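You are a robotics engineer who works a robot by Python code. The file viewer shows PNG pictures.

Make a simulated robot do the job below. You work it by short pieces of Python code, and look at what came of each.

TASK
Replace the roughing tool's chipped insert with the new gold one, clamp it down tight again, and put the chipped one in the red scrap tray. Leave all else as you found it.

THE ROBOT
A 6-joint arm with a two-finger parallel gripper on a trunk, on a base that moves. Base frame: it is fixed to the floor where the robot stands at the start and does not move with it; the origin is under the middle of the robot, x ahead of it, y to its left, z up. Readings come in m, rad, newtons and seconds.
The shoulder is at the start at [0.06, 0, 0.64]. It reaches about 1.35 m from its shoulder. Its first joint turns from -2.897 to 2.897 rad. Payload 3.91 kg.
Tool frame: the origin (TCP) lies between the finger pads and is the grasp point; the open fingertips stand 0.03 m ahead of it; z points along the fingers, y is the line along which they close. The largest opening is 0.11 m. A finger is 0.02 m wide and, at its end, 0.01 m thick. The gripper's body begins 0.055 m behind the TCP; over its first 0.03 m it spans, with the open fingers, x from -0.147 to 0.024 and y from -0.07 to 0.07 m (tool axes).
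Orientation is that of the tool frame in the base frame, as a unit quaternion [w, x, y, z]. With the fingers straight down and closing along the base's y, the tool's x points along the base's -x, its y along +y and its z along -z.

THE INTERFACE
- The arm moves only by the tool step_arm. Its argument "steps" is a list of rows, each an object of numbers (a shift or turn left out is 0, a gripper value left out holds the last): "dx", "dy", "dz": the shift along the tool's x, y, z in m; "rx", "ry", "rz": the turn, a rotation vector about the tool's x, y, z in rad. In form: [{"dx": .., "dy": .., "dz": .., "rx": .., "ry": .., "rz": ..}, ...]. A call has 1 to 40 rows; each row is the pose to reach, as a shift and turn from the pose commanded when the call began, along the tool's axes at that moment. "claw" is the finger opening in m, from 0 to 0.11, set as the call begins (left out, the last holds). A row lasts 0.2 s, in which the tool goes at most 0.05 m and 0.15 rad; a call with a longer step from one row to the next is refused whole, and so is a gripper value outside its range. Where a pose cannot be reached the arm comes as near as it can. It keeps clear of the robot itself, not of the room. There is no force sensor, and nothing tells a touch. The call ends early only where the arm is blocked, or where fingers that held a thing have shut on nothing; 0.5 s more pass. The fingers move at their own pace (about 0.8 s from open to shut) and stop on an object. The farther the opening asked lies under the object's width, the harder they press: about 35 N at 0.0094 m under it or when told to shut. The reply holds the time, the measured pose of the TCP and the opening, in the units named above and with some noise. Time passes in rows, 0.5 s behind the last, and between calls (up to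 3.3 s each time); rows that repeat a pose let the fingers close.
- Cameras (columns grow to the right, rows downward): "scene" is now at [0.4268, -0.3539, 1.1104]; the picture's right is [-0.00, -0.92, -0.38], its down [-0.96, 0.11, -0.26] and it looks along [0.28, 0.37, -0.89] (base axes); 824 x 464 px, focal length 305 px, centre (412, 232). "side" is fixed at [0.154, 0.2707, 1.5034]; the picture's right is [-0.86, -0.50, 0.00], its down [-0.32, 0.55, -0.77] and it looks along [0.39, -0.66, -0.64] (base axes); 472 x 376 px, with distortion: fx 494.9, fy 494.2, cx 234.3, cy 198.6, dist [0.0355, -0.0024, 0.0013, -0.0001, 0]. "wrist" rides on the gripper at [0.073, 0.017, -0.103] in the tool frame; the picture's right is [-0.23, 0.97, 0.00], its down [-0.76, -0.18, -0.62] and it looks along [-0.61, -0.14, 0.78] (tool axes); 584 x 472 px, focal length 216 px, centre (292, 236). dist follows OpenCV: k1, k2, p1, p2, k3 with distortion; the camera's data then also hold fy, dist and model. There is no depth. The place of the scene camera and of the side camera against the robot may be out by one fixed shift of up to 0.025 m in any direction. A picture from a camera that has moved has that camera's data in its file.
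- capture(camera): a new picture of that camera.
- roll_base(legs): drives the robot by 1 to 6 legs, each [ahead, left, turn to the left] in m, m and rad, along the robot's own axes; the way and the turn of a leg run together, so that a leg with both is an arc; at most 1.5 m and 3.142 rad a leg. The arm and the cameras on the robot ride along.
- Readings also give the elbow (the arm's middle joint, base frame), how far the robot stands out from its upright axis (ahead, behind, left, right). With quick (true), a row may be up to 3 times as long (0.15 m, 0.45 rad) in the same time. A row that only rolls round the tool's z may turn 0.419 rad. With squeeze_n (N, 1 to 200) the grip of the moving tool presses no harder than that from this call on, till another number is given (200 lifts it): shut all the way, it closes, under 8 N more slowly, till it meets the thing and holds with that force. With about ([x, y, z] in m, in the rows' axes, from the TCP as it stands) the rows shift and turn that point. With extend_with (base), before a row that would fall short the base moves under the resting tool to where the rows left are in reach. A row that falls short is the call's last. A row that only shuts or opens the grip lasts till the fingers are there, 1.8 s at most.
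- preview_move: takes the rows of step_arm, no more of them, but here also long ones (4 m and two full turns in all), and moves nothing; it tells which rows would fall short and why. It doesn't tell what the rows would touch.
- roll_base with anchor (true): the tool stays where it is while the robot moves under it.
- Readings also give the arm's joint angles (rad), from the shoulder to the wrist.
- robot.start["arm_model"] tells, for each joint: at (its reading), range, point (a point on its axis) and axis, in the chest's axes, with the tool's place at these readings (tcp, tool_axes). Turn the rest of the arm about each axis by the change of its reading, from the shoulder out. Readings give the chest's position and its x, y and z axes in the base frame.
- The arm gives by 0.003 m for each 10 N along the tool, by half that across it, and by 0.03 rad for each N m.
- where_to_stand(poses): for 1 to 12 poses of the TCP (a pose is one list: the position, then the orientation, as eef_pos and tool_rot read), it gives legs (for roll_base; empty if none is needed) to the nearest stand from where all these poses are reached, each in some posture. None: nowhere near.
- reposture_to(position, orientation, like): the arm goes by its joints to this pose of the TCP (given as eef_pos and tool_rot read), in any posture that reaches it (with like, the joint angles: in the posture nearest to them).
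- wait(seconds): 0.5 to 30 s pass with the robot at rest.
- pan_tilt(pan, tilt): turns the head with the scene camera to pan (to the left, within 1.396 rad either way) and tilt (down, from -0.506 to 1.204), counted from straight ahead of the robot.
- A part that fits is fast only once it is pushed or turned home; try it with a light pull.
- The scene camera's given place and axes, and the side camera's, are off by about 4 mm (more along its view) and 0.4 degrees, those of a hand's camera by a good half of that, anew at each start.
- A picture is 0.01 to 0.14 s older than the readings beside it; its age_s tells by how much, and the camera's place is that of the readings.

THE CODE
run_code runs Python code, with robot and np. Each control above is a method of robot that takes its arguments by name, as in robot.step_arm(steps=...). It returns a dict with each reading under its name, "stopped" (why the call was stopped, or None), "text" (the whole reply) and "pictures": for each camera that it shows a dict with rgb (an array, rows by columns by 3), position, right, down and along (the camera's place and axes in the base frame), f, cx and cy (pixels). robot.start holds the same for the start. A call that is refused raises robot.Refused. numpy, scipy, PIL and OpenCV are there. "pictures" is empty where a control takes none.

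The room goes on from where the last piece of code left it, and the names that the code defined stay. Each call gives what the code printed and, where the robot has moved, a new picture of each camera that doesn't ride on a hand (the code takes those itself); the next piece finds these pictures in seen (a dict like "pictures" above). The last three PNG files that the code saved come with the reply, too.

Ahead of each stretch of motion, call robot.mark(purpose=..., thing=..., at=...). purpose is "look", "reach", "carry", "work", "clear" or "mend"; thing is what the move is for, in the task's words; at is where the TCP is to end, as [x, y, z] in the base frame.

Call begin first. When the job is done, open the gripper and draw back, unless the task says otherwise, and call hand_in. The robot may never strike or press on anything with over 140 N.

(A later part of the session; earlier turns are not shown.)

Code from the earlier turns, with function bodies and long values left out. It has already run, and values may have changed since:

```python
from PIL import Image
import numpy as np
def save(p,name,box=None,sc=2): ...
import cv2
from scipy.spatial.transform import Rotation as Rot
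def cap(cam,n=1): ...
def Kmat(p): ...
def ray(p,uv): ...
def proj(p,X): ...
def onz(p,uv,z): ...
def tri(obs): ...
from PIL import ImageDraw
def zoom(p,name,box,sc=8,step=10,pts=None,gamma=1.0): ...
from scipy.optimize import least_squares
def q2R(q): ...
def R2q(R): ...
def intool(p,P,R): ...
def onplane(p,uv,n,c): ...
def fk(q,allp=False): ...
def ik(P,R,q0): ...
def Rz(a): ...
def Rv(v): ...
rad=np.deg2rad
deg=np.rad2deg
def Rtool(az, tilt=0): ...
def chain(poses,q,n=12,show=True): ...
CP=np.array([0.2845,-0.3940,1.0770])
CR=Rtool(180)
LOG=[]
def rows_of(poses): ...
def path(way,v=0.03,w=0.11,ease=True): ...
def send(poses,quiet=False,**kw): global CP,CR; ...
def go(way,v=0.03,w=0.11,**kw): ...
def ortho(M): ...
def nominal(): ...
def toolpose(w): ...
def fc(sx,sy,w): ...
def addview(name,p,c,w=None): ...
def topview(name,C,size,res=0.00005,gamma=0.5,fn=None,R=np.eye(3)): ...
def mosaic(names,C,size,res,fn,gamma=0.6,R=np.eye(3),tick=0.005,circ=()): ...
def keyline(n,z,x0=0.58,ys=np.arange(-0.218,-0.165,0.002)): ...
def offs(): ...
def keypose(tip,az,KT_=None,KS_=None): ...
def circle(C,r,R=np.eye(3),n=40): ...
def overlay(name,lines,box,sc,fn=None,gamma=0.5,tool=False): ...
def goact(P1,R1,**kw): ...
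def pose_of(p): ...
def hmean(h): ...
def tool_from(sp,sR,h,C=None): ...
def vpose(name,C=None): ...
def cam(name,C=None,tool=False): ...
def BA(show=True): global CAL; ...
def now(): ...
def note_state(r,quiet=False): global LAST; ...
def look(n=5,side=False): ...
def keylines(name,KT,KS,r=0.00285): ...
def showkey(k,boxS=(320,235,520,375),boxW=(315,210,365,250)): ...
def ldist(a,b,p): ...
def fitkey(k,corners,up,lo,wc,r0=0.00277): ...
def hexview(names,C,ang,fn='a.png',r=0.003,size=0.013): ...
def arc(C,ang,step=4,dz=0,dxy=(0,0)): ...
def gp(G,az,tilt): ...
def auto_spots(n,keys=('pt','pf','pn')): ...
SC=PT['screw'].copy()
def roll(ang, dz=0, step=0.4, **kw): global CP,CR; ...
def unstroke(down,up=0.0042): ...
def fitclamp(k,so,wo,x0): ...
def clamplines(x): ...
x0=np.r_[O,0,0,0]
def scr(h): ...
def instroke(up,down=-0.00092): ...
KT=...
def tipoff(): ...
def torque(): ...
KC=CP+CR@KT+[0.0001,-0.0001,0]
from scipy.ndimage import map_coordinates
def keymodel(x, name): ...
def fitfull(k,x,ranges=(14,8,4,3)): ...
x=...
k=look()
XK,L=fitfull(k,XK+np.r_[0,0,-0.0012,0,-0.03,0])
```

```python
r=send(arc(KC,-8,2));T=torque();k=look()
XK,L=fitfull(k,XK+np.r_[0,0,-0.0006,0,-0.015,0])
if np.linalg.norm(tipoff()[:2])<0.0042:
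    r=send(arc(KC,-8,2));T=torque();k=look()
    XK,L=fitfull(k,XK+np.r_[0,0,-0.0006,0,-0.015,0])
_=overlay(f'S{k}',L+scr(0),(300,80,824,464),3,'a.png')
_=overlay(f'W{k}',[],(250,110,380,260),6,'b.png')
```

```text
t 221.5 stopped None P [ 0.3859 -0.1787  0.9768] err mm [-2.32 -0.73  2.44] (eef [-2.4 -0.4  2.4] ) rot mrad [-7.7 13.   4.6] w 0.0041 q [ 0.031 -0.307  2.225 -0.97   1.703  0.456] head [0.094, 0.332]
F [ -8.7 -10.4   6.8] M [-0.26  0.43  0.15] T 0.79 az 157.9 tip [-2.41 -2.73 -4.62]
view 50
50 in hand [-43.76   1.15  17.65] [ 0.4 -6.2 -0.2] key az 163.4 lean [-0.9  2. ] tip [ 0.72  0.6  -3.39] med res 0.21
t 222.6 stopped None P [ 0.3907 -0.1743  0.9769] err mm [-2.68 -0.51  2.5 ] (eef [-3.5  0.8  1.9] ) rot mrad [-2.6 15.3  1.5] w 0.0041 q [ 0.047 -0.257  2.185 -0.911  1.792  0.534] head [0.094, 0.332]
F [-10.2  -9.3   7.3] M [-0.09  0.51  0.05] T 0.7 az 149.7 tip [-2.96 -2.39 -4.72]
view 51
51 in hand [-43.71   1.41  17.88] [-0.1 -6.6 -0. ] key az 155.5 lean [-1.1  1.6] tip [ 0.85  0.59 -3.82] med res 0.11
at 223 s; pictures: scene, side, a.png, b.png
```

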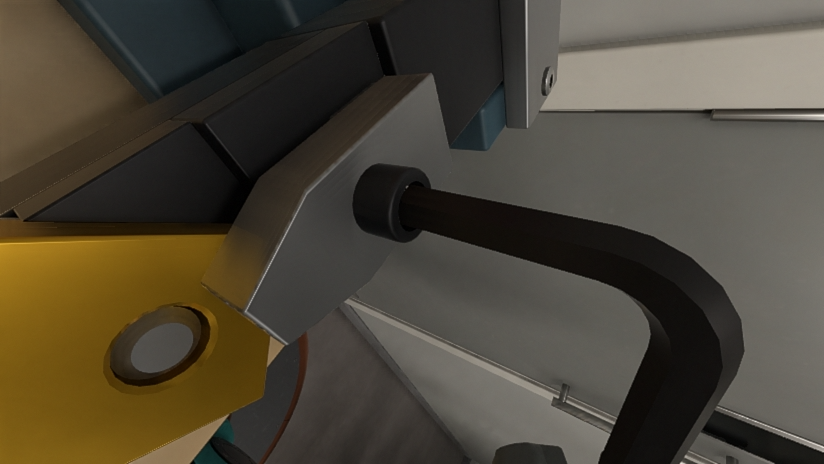

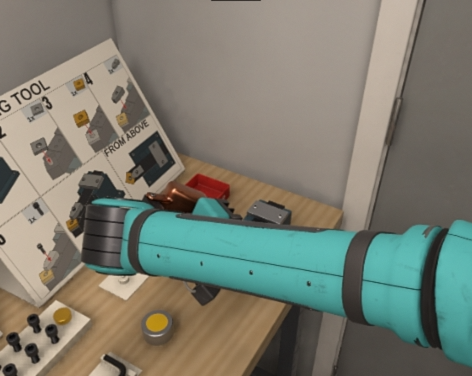

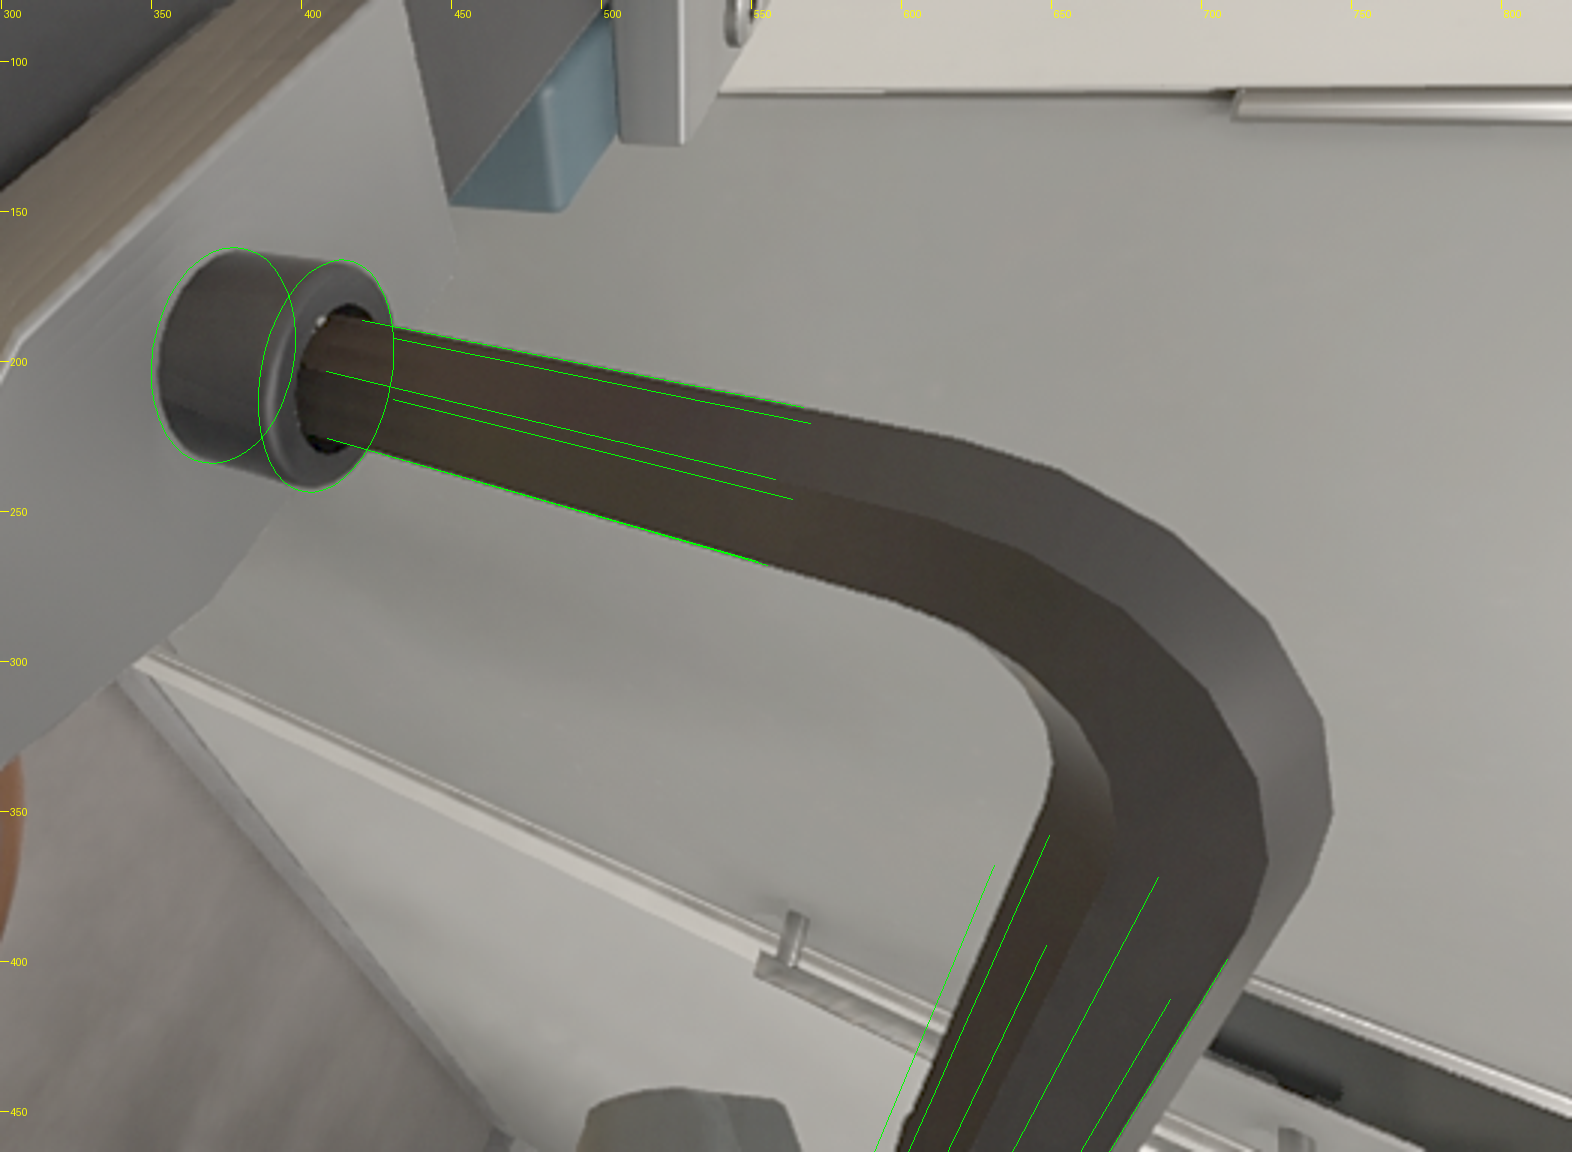

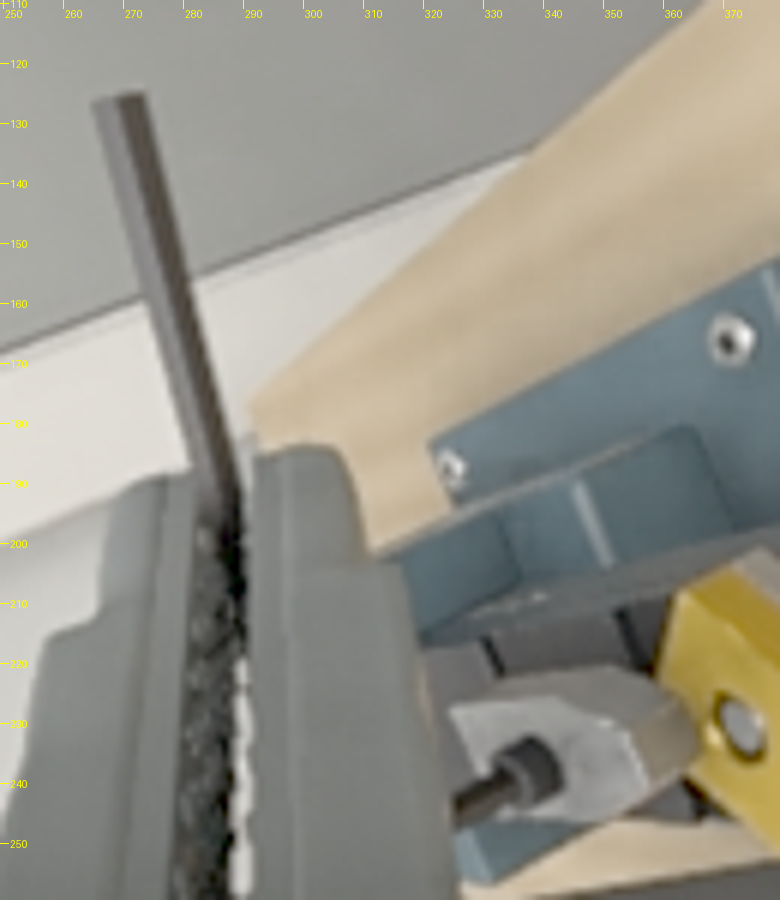

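```python
k=look(n=16)
def strip(ks,fn,g=0.45,w=0.0075):
    ims=[]
    for k_ in ks:
        q=cam(f'S{k_}');c=proj(q,SC-[0,0,0.0015]);rr=w*q['f']/((SC-q['position'])@q['along'])
        im=Image.fromarray(np.clip(255*(q['rgb']/110.)**0.6,0,255).astype(np.uint8)).resize((540,540),Image.BICUBIC,box=(c[0]-rr,c[1]-rr,c[0]+rr,c[1]+rr))
        ImageDraw.Draw(im).text((4,4),str(k_),fill=(0,255,0));ims.append(np.array(im))
    Image.fromarray(np.vstack([np.hstack(ims[:3]),np.hstack(ims[3:])])).save(fn)
strip([7,46,47,49,50,k],'a.png')
```

```text
view 52
at 223 s; pictures: a.png
```

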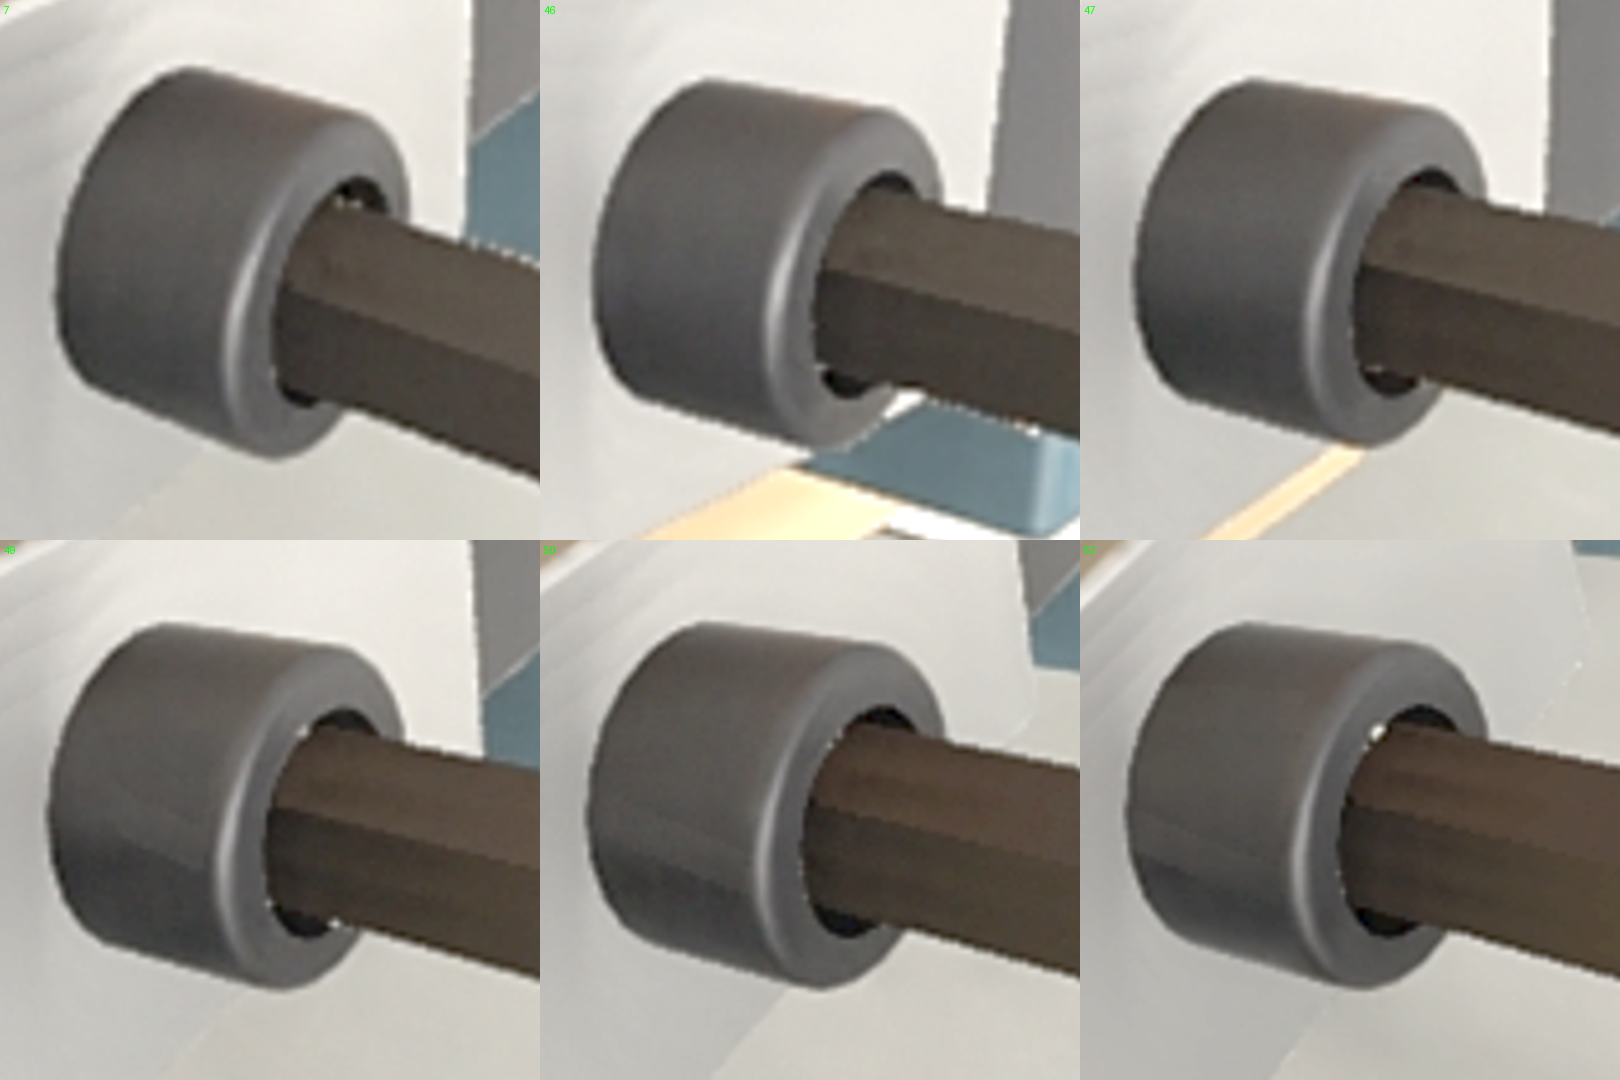

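```python
def headfit(k):
    # photometric: radial profiles of the socket's rim (dark inside, lighter top face), fit centre along the vertical and across the view
    q=cam(f'S{k}');g=q['rgb'].mean(2);v=q['position']-SC;a0=np.arctan2(v[1],v[0]);side=np.array([-np.sin(a0),np.cos(a0),0])
    pts=[]
    for a in np.r_[np.linspace(-50,50,21)]:
        e=np.array([np.cos(a0+rad(a)),np.sin(a0+rad(a)),0]);rr=np.linspace(0.0018,0.0037,80)
        uv=np.array([proj(q,SC+r_*e) for r_ in rr]);pv=map_coordinates(g,[uv[:,1],uv[:,0]],order=3);pts.append((a,rr[np.gradient(pv).argmax()]))
    pts=np.array(pts);el=np.arctan2(v[2],np.hypot(v[0],v[1]))
    hin=np.median((0.0032-pts[:,1])/np.cos(rad(pts[:,0])))*np.tan(el)
    # bottom edge of the head on the clamp
    hb=[]
    for a in np.linspace(-50,50,21):
        e=np.array([np.cos(a0+rad(a)),np.sin(a0+rad(a)),0]);zz=np.linspace(-0.007,-0.0045,100)
        uv=np.array([proj(q,SC+0.0049*e+[0,0,z]) for z in zz]);pv=map_coordinates(g,[uv[:,1],uv[:,0]],order=3);hb.append(zz[np.gradient(pv).argmin()])
    print(k,'view az',deg(a0).round(0),'el',deg(el).round(1),'top',round(hin*1e3,3),'bottom',round(np.median(hb)*1e3+5.6,3))
for k_ in(5,6,7,8,9,10,43,44,45,46,47,48,49,50,52): headfit(k_)
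```

```text
5 view az 57.0 el 39.1 top 0.479 bottom 0.115
6 view az 56.0 el 31.2 top 0.329 bottom -0.011
7 view az 57.0 el 26.9 top 0.345 bottom 0.115
8 view az 78.0 el 24.0 top 0.437 bottom 0.14
9 view az 116.0 el 21.9 top 0.032 bottom 0.216
10 view az 116.0 el 31.1 top 0.619 bottom 0.216
43 view az 97.0 el 34.4 top 0.514 bottom 0.14
44 view az 96.0 el 24.8 top 0.403 bottom 0.014
45 view az 83.0 el 26.1 top 0.381 bottom 0.039
46 view az 73.0 el 27.2 top 0.37 bottom 0.014
47 view az 65.0 el 29.0 top -0.277 bottom 0.09
48 view az 61.0 el 29.6 top 0.405 bottom 0.014
49 view az 57.0 el 30.5 top 0.347 bottom -0.011
50 view az 49.0 el 31.8 top 0.381 bottom 0.065
52 view az 42.0 el 33.5 top 0.425 bottom 0.09
at 223 s; pictures: none, as the robot has not moved
```

```python
robot.mark(purpose='work',thing='clamp screw',at=arc(KC,-16)[-1][0].tolist())
XK,L=fitfull(52,np.r_[-0.04376,0.00115,0.0174,0.005,-0.113,-0.003],(5,4,3))
r=send(arc(KC,-8,2));T=torque();k=look()
XK,L=fitfull(k,XK+np.r_[0,0,-0.0004,0,-0.01,0],(8,5,4,3))
if np.linalg.norm(tipoff()[:2])<0.0055:
    r=send(arc(KC,-8,2));T=torque();k=look()
    XK,L=fitfull(k,XK+np.r_[0,0,-0.0004,0,-0.01,0],(8,5,4,3))
_=overlay(f'S{k}',L+scr(0),(300,80,824,464),3,'a.png')
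_=overlay(f'W{k}',[],(250,110,380,260),6,'b.png')
```

```text
52 in hand [-43.72   1.08  17.53] [ 0.4 -6.4 -0.1] key az 155.4 lean [-0.8  2. ] tip [ 0.75  0.49 -3.35] med res 0.19
t 223.7 stopped None P [ 0.3957 -0.171   0.977 ] err mm [-3.37 -0.69  2.61] (eef [-3.4 -0.2  2.4] ) rot mrad [ 3.6 15.2  4.7] w 0.0041 q [ 0.07  -0.211  2.147 -0.846  1.871  0.609] head [0.094, 0.332]
F [-13.1 -10.    8.8] M [0.12 0.51 0.16] T 0.92 az 141.9 tip [-3.5  -2.24 -4.78]
view 53
53 in hand [-43.66   1.26  17.18] [-0.  -6.9 -0.1] key az 147.9 lean [-1.   1.6] tip [ 1.02  0.57 -3.39] med res 0.18
t 224.9 stopped None P [ 0.4009 -0.1683  0.9767] err mm [-4.19 -0.56  2.34] (eef [-4.3  0.7  2.5] ) rot mrad [ 1.4 17.9  5.9] w 0.0046 q [ 0.096 -0.168  2.11  -0.784  1.944  0.691] head [0.094, 0.332]
F [-16.4  -8.6   8. ] M [0.05 0.6  0.2 ] T 1.06 az 134.0 tip [-4.35 -2.23 -4.9 ]
view 54
54 in hand [-43.55   1.45  16.6 ] [-0.3 -7.6 -0.1] key az 140.7 lean [-1.  2.] tip [ 1.15  0.41 -3.42] med res 0.16
at 225 s; pictures: scene, side, a.png, b.png
```

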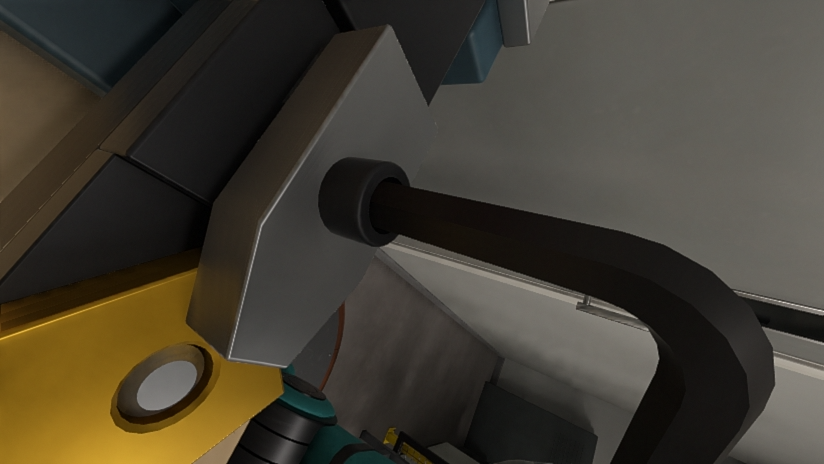

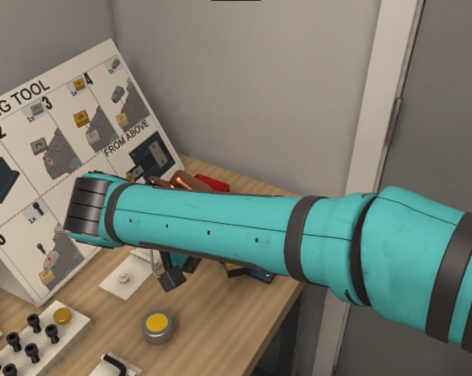

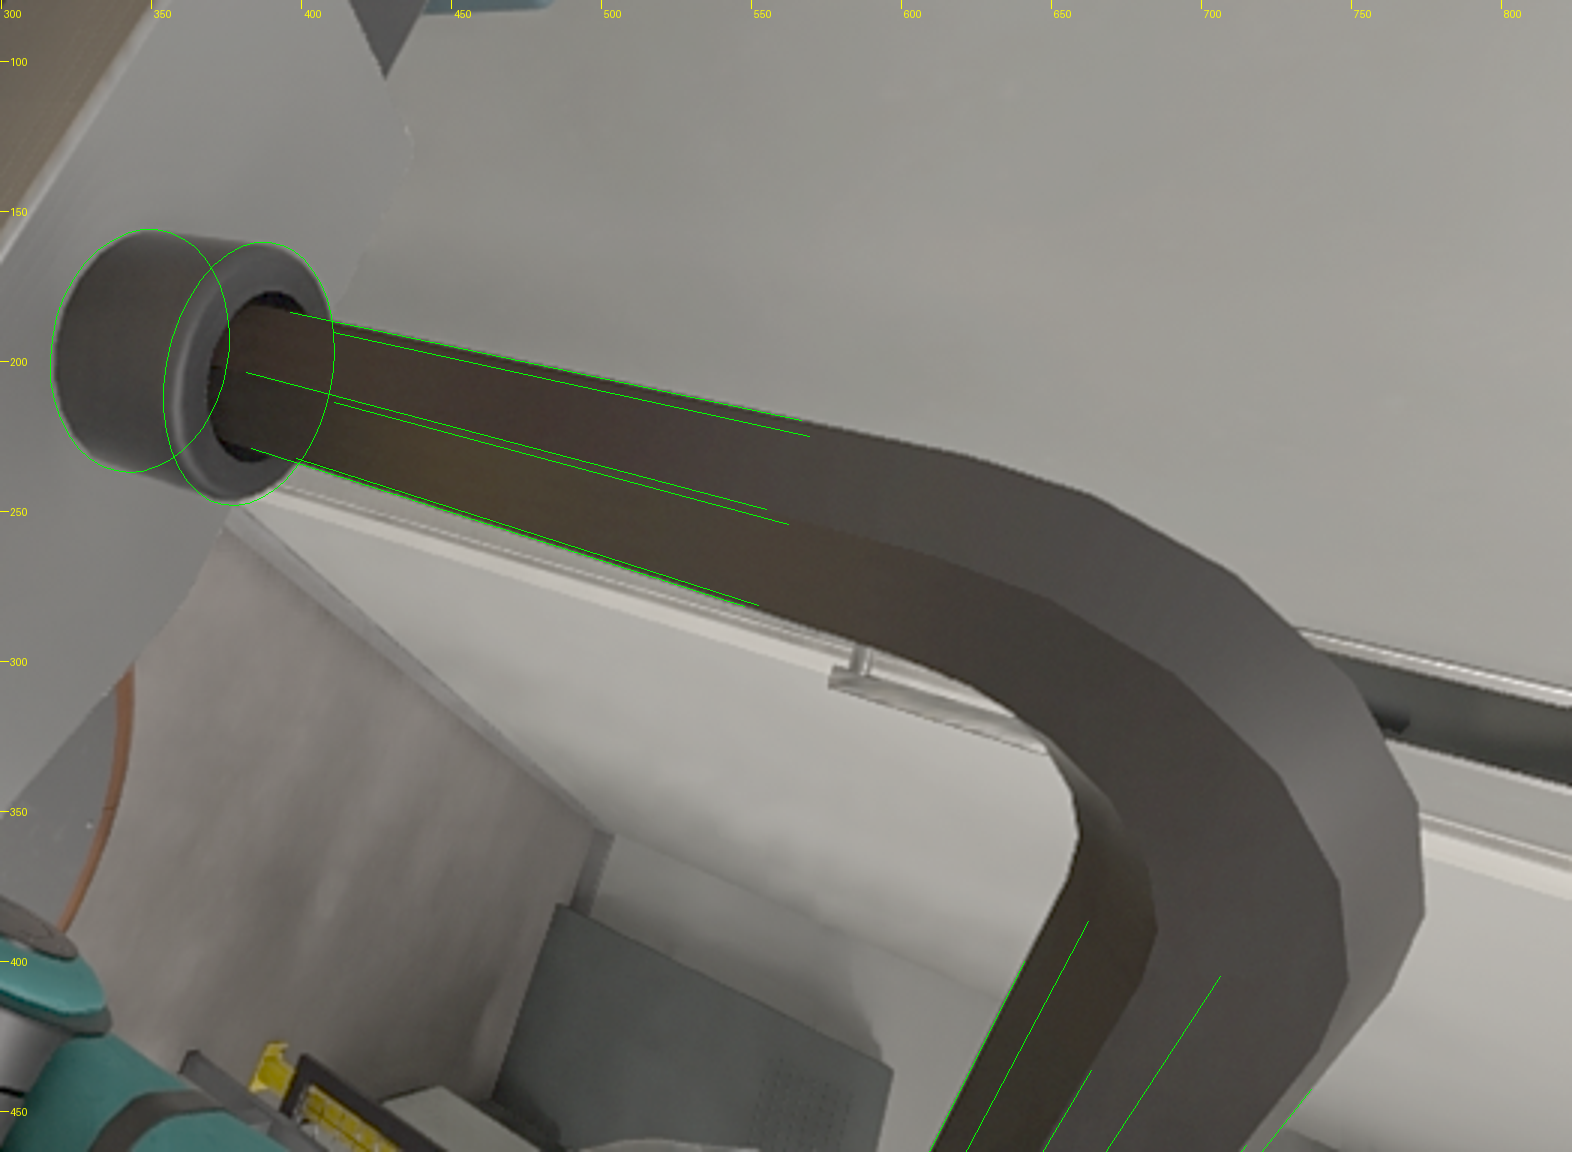

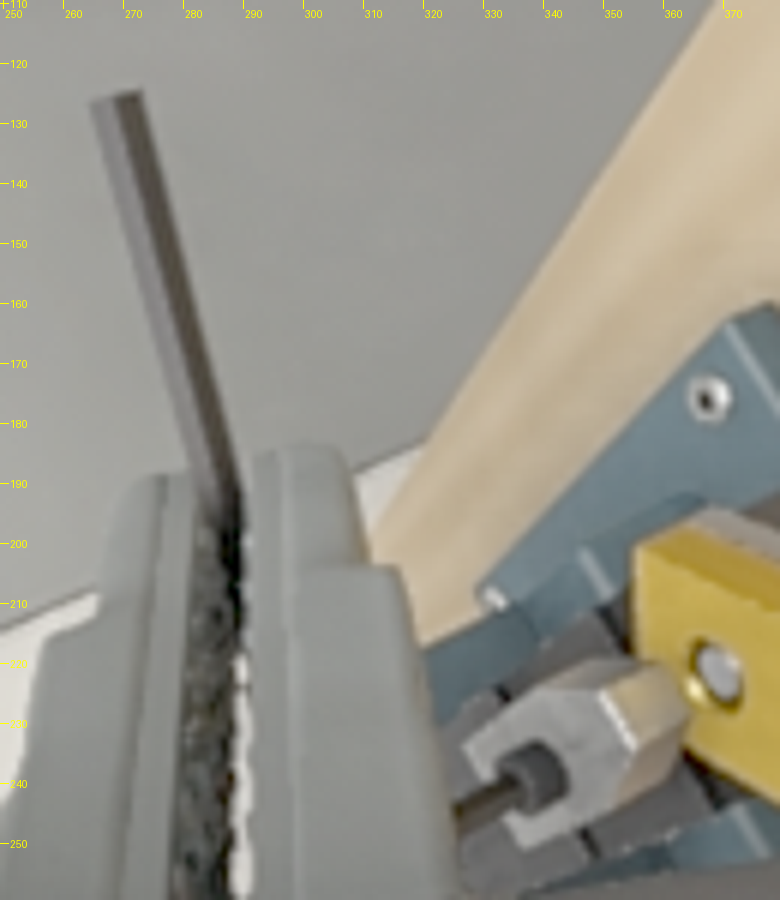

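```python
x=np.r_[-0.0438,0.0005,0.0215,0,0,0]
for k_ in(5,6,7,8): x,L=fitfull(k_,x,(8,5,4,3))
for e in LOG:
    if 'sp' in e and (18<e['t']<27 or e['t']>212.5):
        P,R=tool_from(e['sp'],e['sR'],e['h']);d=P+R@KT-(e['CP']+e['CR']@KT);u=R[:,0];t=np.array([-u[1],u[0],0]);d0=np.array([-0.0006,0.0018,0])
        print(e['t'],'az',(deg(np.arctan2(u[1],u[0]))%360).round(0),'tangential give mm',(((P-e['CP'])-d0)@t*1e3).round(2),'rot z',(Rot.from_matrix(R@e['CR'].T).as_rotvec()[2]*1e3).round(1))
```

```text
5 in hand [-43.44   0.04  22.12] [-1.  -0.5 -0. ] key az 180.1 lean [-0.2 -0.5] tip [-1.17  0.3  10.99] med res 0.13
6 in hand [-43.39   0.03  22.12] [-0.9 -0.5 -0. ] key az 180.5 lean [-0.2 -1. ] tip [0.75 0.58 1.82] med res 0.07
7 in hand [-43.46  -0.06  22.04] [-0.8 -0.6  0. ] key az 180.6 lean [-0.5 -0.8] tip [ 0.3   0.6  -3.22] med res 0.07
8 in hand [-42.77  -0.02  22.73] [0.2 0.3 0. ] key az 204.7 lean [-0.5  0.5] tip [-0.26 -0.99 -3.81] med res 0.19
18.7 az 180.0 tangential give mm -0.06 rot z -0.9
21.0 az 205.0 tangential give mm -0.37 rot z -5.3
24.4 az 255.0 tangential give mm -0.73 rot z -6.0
26.2 az 255.0 tangential give mm -0.11 rot z -4.0
213.0 az 216.0 tangential give mm -0.02 rot z -1.9
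214.1 az 215.0 tangential give mm -0.81 rot z -2.3
215.8 az 198.0 tangential give mm 0.62 rot z 5.4
217.0 az 186.0 tangential give mm 0.6 rot z 1.3
218.1 az 176.0 tangential give mm 1.92 rot z 11.2
219.1 az 171.0 tangential give mm 2.38 rot z 0.1
220.3 az 166.0 tangential give mm 2.52 rot z 3.7
221.5 az 158.0 tangential give mm 2.99 rot z 4.6
222.6 az 150.0 tangential give mm 3.04 rot z 1.5
223.7 az 142.0 tangential give mm 3.67 rot z 4.7
224.9 az 134.0 tangential give mm 4.22 rot z 5.9
at 225 s; pictures: none, as the robot has not moved
```

```python
KT1=np.array([-0.0436,0.0287,0.0386]);KS1=np.array([0.0002,0.8674,0.4976])
ims=[]
for k_ in(5,10,11):
    L=keylines(f'S{k_}',KT1,KS1);c=proj(cam(f'S{k_}'),L[0][0]).astype(int);u0=int(c[0]-25);v0=int(min(c[1]-40,464-130))
    ims.append(np.array(overlay(f'S{k_}',L,(u0,v0,u0+170,v0+130),3)))
Image.fromarray(np.hstack(ims)).save('a.png')
Image.fromarray(np.hstack([np.array(overlay(f'W{k_}',[],(260,118,296,204),8,gamma=0.7)) for k_ in(5,8,10,11,43,54)])).save('b.png')
```

```text
at 225 s; pictures: a.png, b.png
```

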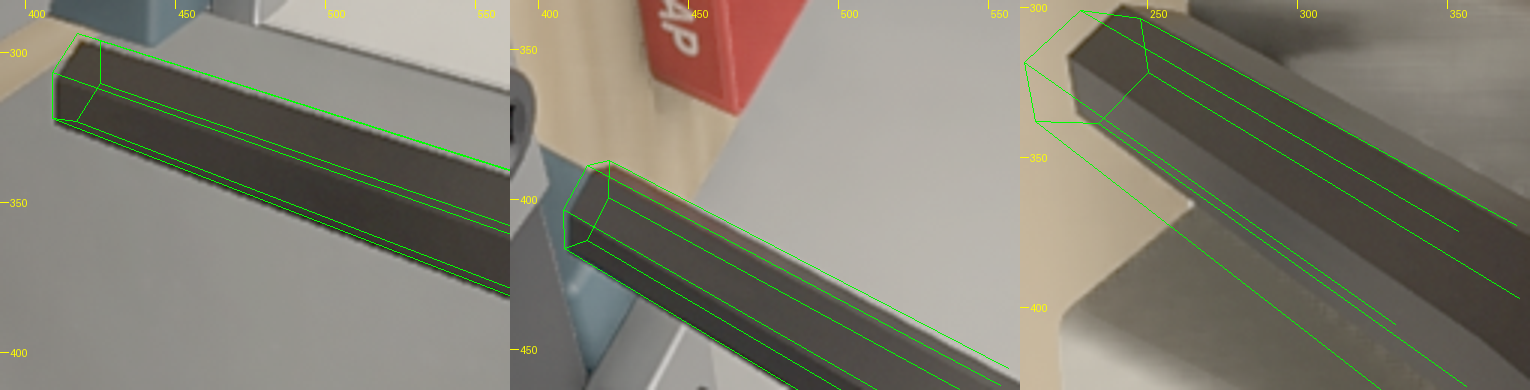

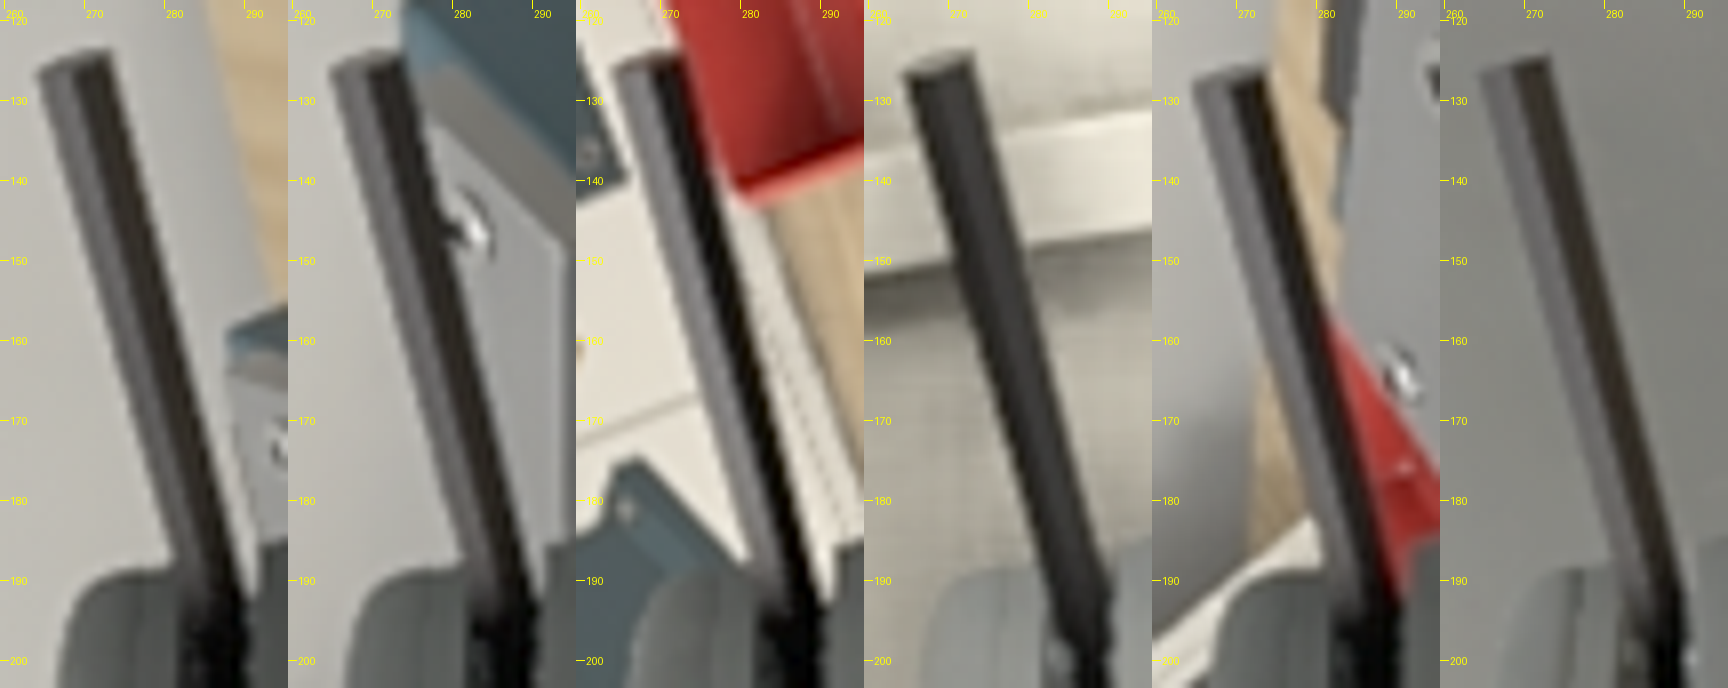

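```python
P,R=now();d=(P-CP-np.array([-0.0008,0.0016,0]))*[1,1,0];print(d)
robot.mark(purpose='clear',thing='hex key',at=(P+[0,0,0.015]).tolist())
r=send([(CP+d*f+[0,0,z],CR) for f,z in((0.5,0),(1,0),(1,0.002),(1,0.005),(1,0.009),(1,0.014),(1,0.017))])
k=look(n=8)
hexview([f'S{k}'],SC,24,'a.png')
XK,L=fitfull(k,XK,(10,6,4,3))
_=overlay(f'S{k}',L+scr(0)+clamplines(x0),(0,0,824,464),2,'b.png',gamma=0.7)
```

```text
[-0.0034 -0.0022  0.    ]
t 226.9 stopped None P [ 0.4023 -0.1714  0.9846] err mm [ 0.58 -1.55 -6.8 ] (eef [-0.1 -1.2 -6.6] ) rot mrad [27.2  0.4 14.5] w 0.0075 q [ 0.105 -0.183  2.096 -0.775  1.936  0.661] head [0.094, 0.332]
view 55
55 in hand [-43.07   0.05  18.67] [-8.5 -4.9 -0.4] key az 138.7 lean [-6.4 -6.5] tip [4.01 1.22 4.3 ] med res 0.27
at 227 s; pictures: scene, side, a.png, b.png
```

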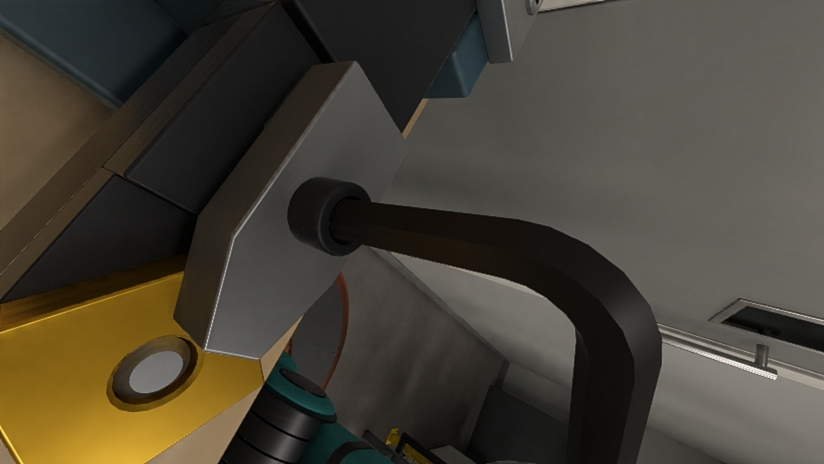

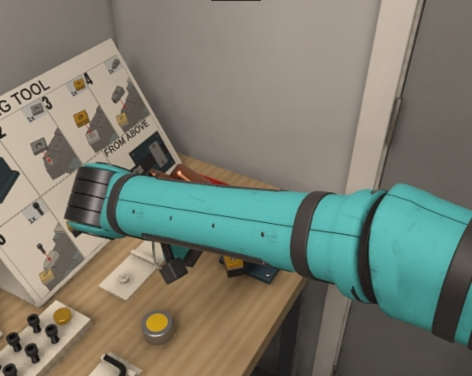

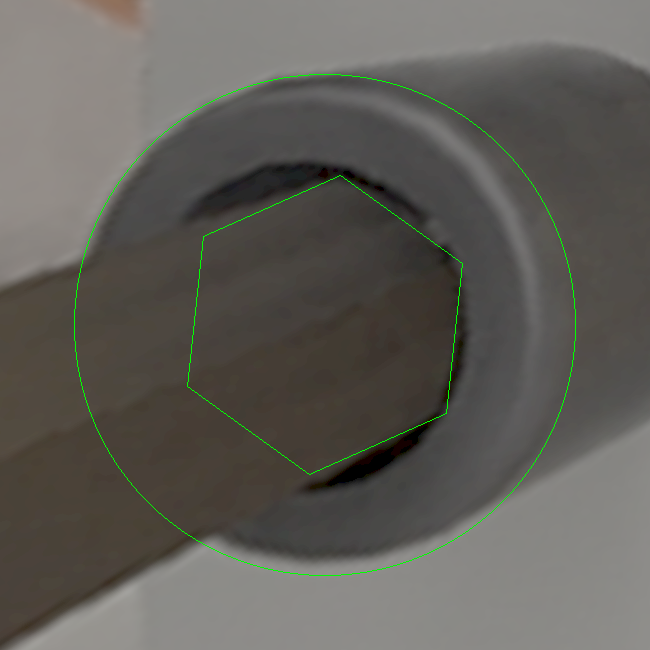

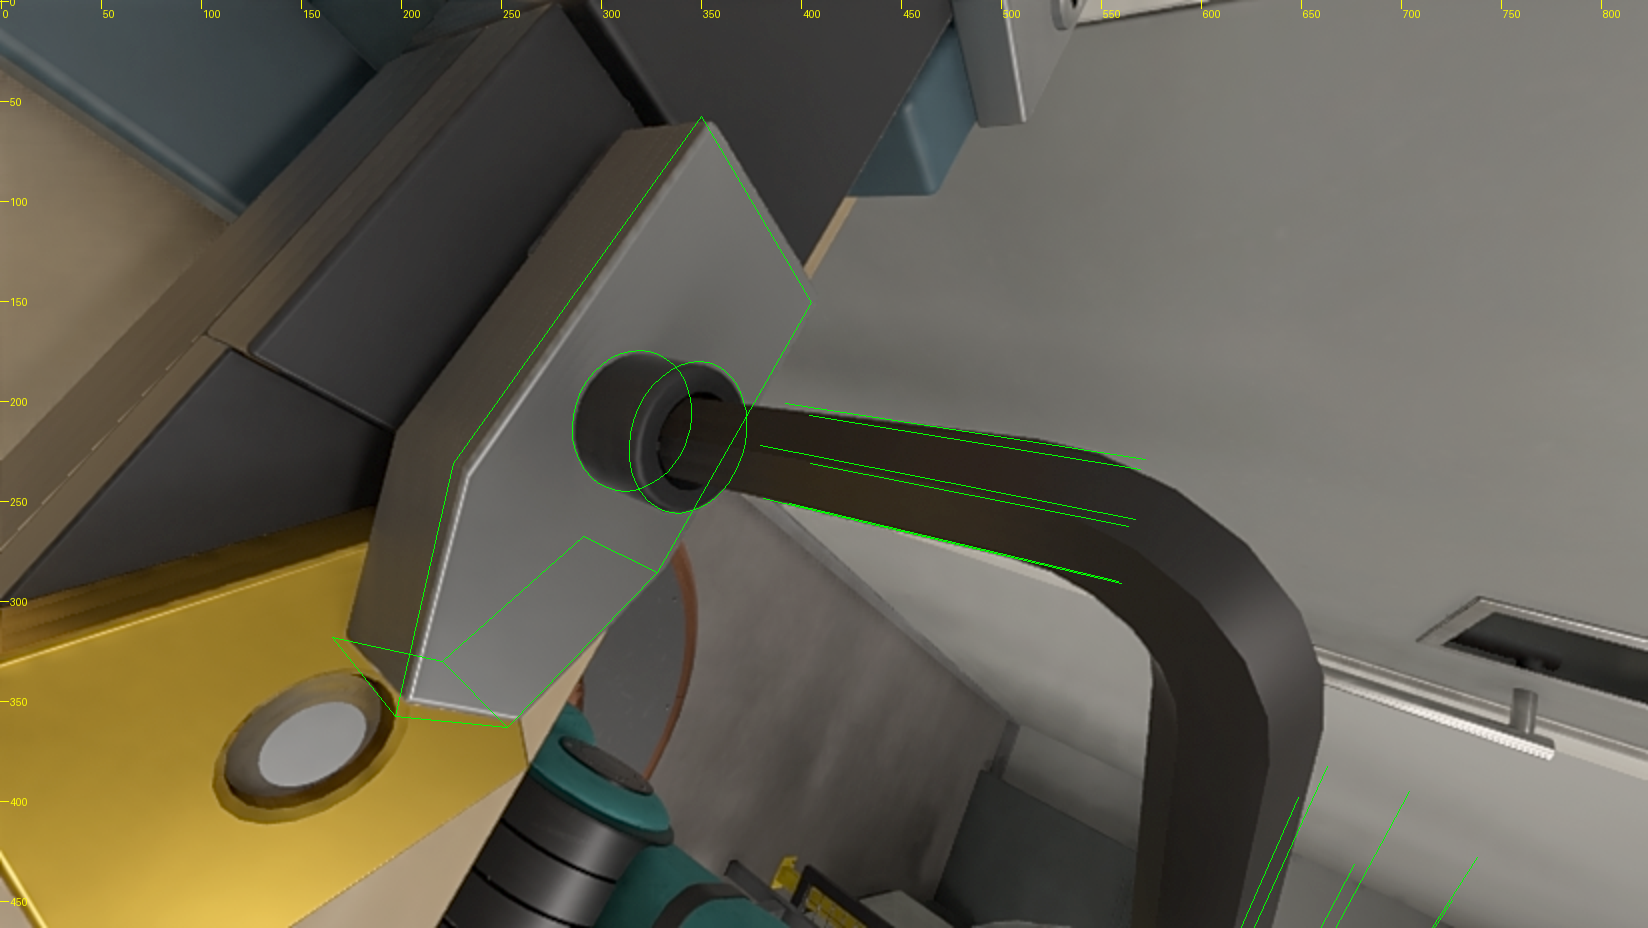

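```python
robot.mark(purpose='mend',thing='hex key',at=[0.4005,-0.169,0.977])
r=go([(CP+[0,0,-0.016],CR)],v=0.005);T=torque()
k=look(n=6)
_=overlay(f'S{k}',scr(0),(0,0,824,464),2,'a.png',gamma=0.6)
Image.fromarray(np.hstack([np.array(overlay(f'W{k_}',[],(250,110,360,260),5,gamma=0.7)) for k_ in(54,55,k)])).save('b.png')
XK,L=fitfull(k,np.r_[-0.04355,0.00145,0.0166,-0.005,-0.133,0],(20,12,6,4,3))
_=overlay(f'S{k}',L+scr(0),(0,0,824,464),2,'a.png',gamma=0.6)
```

```text
t 228.1 stopped None P [ 0.4009 -0.1672  0.9792] err mm [-0.89  2.71  3.81] (eef [-1.6  3.4  3.9] ) rot mrad [10.5  6.5  6.7] w 0.0047 q [ 0.098 -0.175  2.107 -0.777  1.941  0.686] head [0.094, 0.332]
F [-4.6  3.6 10. ] M [0.35 0.22 0.22] T 0.35 az 134.0 tip [-3.9  -0.7  -2.66]
view 56
56 in hand [-44.62  -0.05  18.67] [-1.1 -5.2 -0. ] key az 138.5 lean [-1.3  0.1] tip [ 0.31  0.19 -0.86] med res 0.08
at 228 s; pictures: scene, side, b.png, a.png
```

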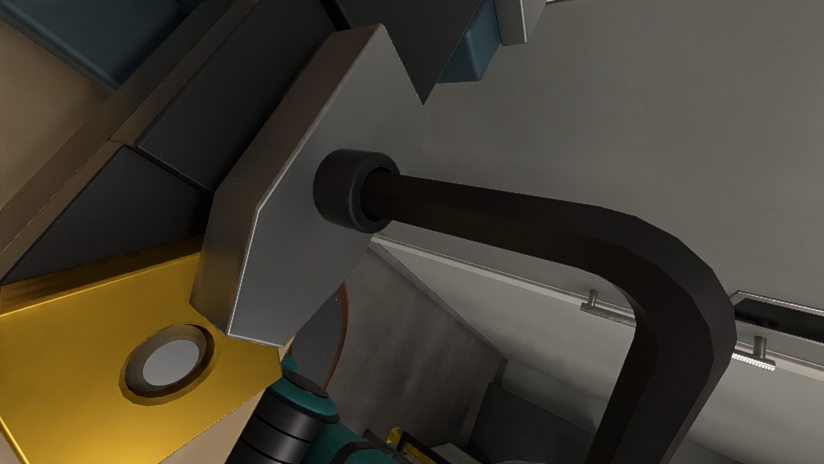

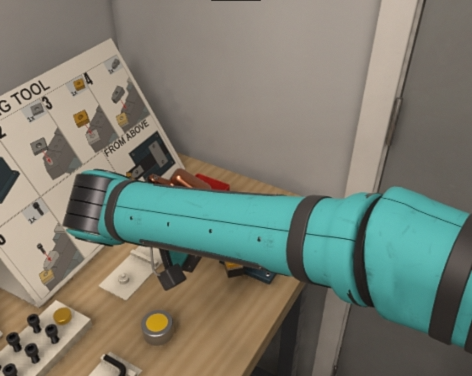

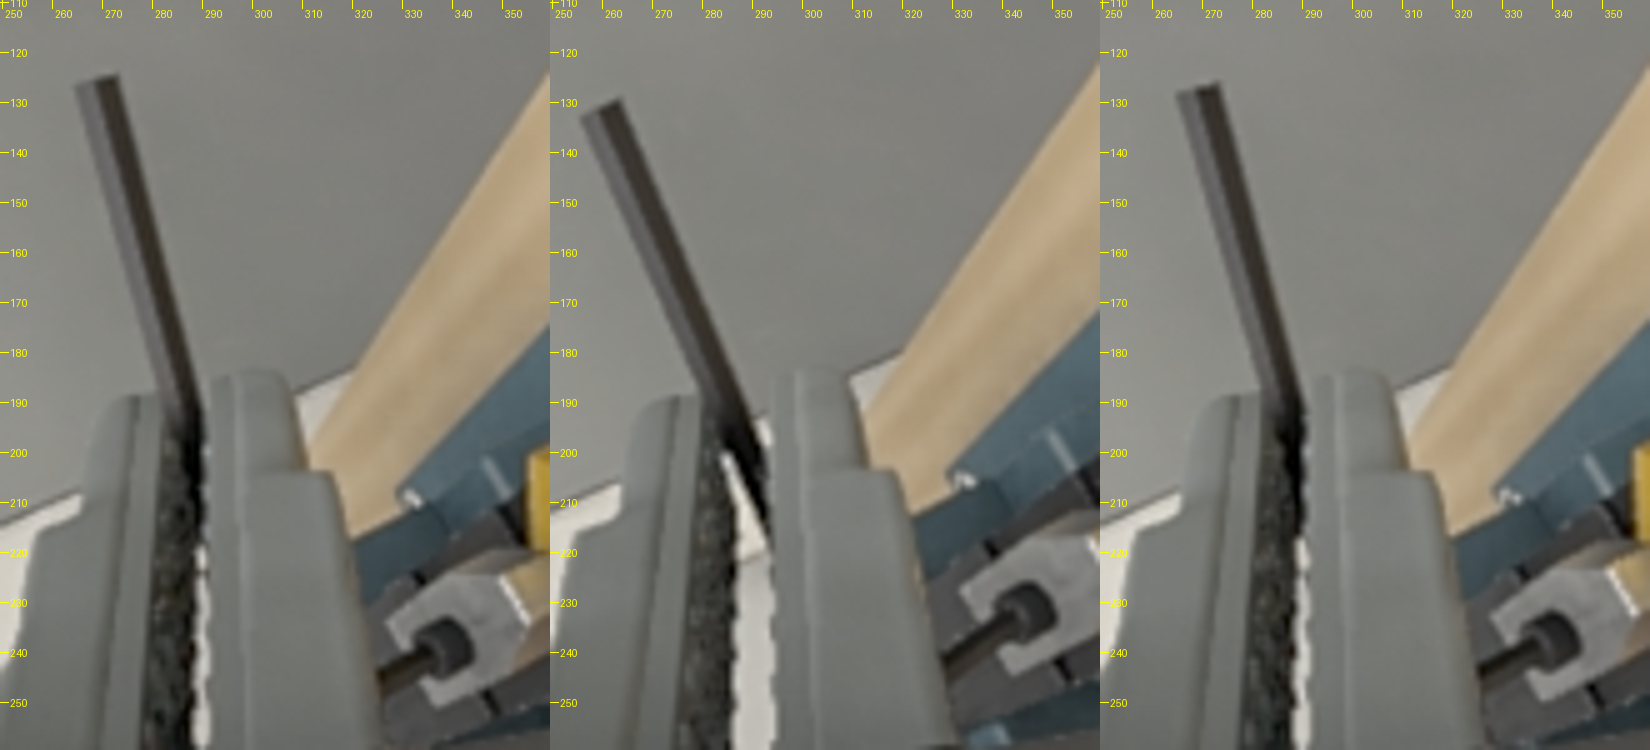

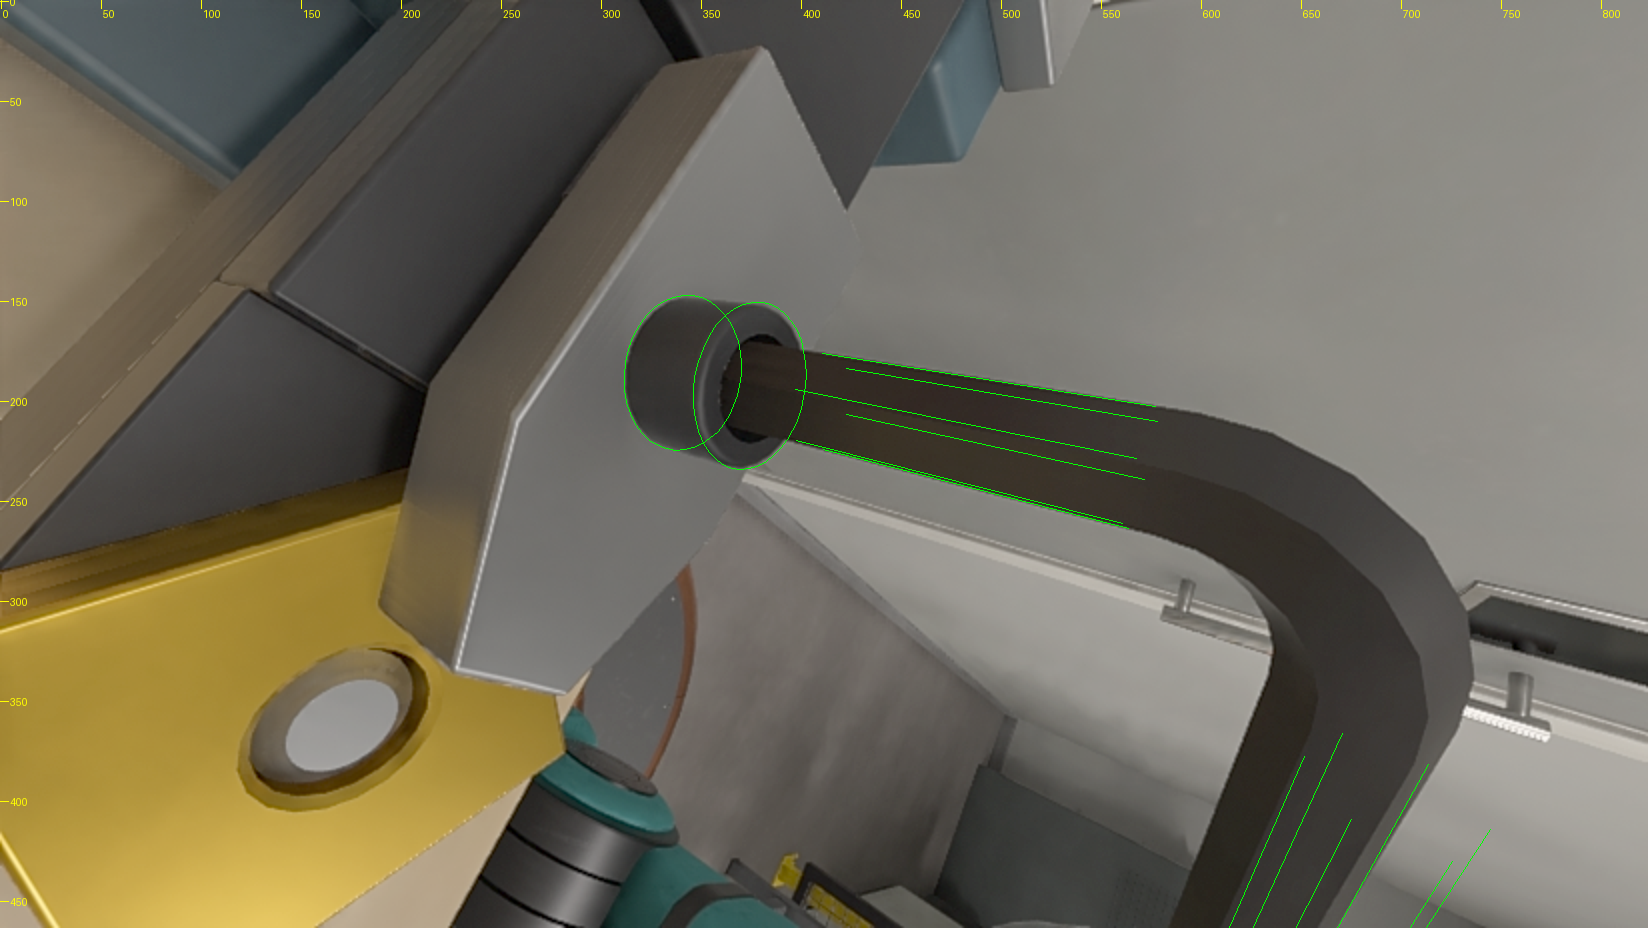

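```python
def fitman(k,x,pts,insock=True):
    n=f'S{k}';q=cam(n);P,R=vpose(n)
    def res(x):
        B,M,*EE=keymodel(x,n);EE=[[(proj(q,a),proj(q,b)) for a,b in E] for E in EE]
        o=[min(sg*ldist(a,b,p) for a,b in EE[part])/0.7 for part,sg,p in pts]
        G=R.T@(B+0.044*M[:,0]-P);c=B+M[:,2]*(SC[2]-0.001-B[2])/M[2,2]-SC
        return np.r_[o,G[1]/0.0005,(R.T@M[:,0])[1]/0.01,(c[:2]/0.0004 if insock else [])]
    r_=least_squares(res,x,x_scale=[.001]*3+[.03]*3);x=r_.x;B,M,sh_,lg=keymodel(x,n)
    print(k,'in hand',(x[:3]*1e3).round(2),deg(x[3:]).round(1),'grip',(R.T@(B+0.044*M[:,0]-P)*1e3).round(1),'key az',(deg(np.arctan2(M[1,0],M[0,0]))%360).round(1),'lean',deg(-M[:2,2]).round(1),'tip',((B+.033*M[:,2]-SC)*1e3).round(2),r_.fun.round(1))
    return x,[list(e) for e in sh_+lg]
p56=[(0,-1,(414.8,176.3)),(0,-1,(579.8,202.8)),(0,1,(399.8,220.8)),(0,1,(564.8,263.8)),(1,1,(635.8,332.3)),(1,1,(584.8,463.3)),(1,-1,(728.8,363.8)),(1,-1,(659.8,463.3))]
XK,L=fitman(56,XK,p56)
p54=[(0,-1,(420,188.3)),(0,-1,(569.5,220)),(0,1,(400,233.5)),(0,1,(549.5,282)),(1,1,(658.5,362.5)),(1,1,(609.5,463)),(1,-1,(764,410)),(1,-1,(720.5,463))]
_=fitman(54,XK,p54)
_=overlay('S56',L+scr(0),(300,80,824,464),3,'a.png',gamma=0.6)
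```

```text
56 in hand [-44.65   1.4   19.62] [-1.6 -9.6 -2. ] grip [-1.3  0.  26.9] key az 143.2 lean [-2.  0.] tip [ 0.62  0.17 -2.58] [ 0.1  1.   0.7  0.5  2.  -2.7  2.1 -2.6  0.  -3.2  1.4  0.4]
54 in hand [-43.58   1.63  16.46] [ 1.4 -8.5 -0.9] grip [-0.1  0.8 23. ] key az 141.9 lean [0.4 3. ] tip [ 0.51 -0.05 -3.49] [-0.2  0.5  0.8 -0.3  0.6  0.4  0.9 -0.4  1.7 -1.8  1.3  0.2]
at 228 s; pictures: a.png
```

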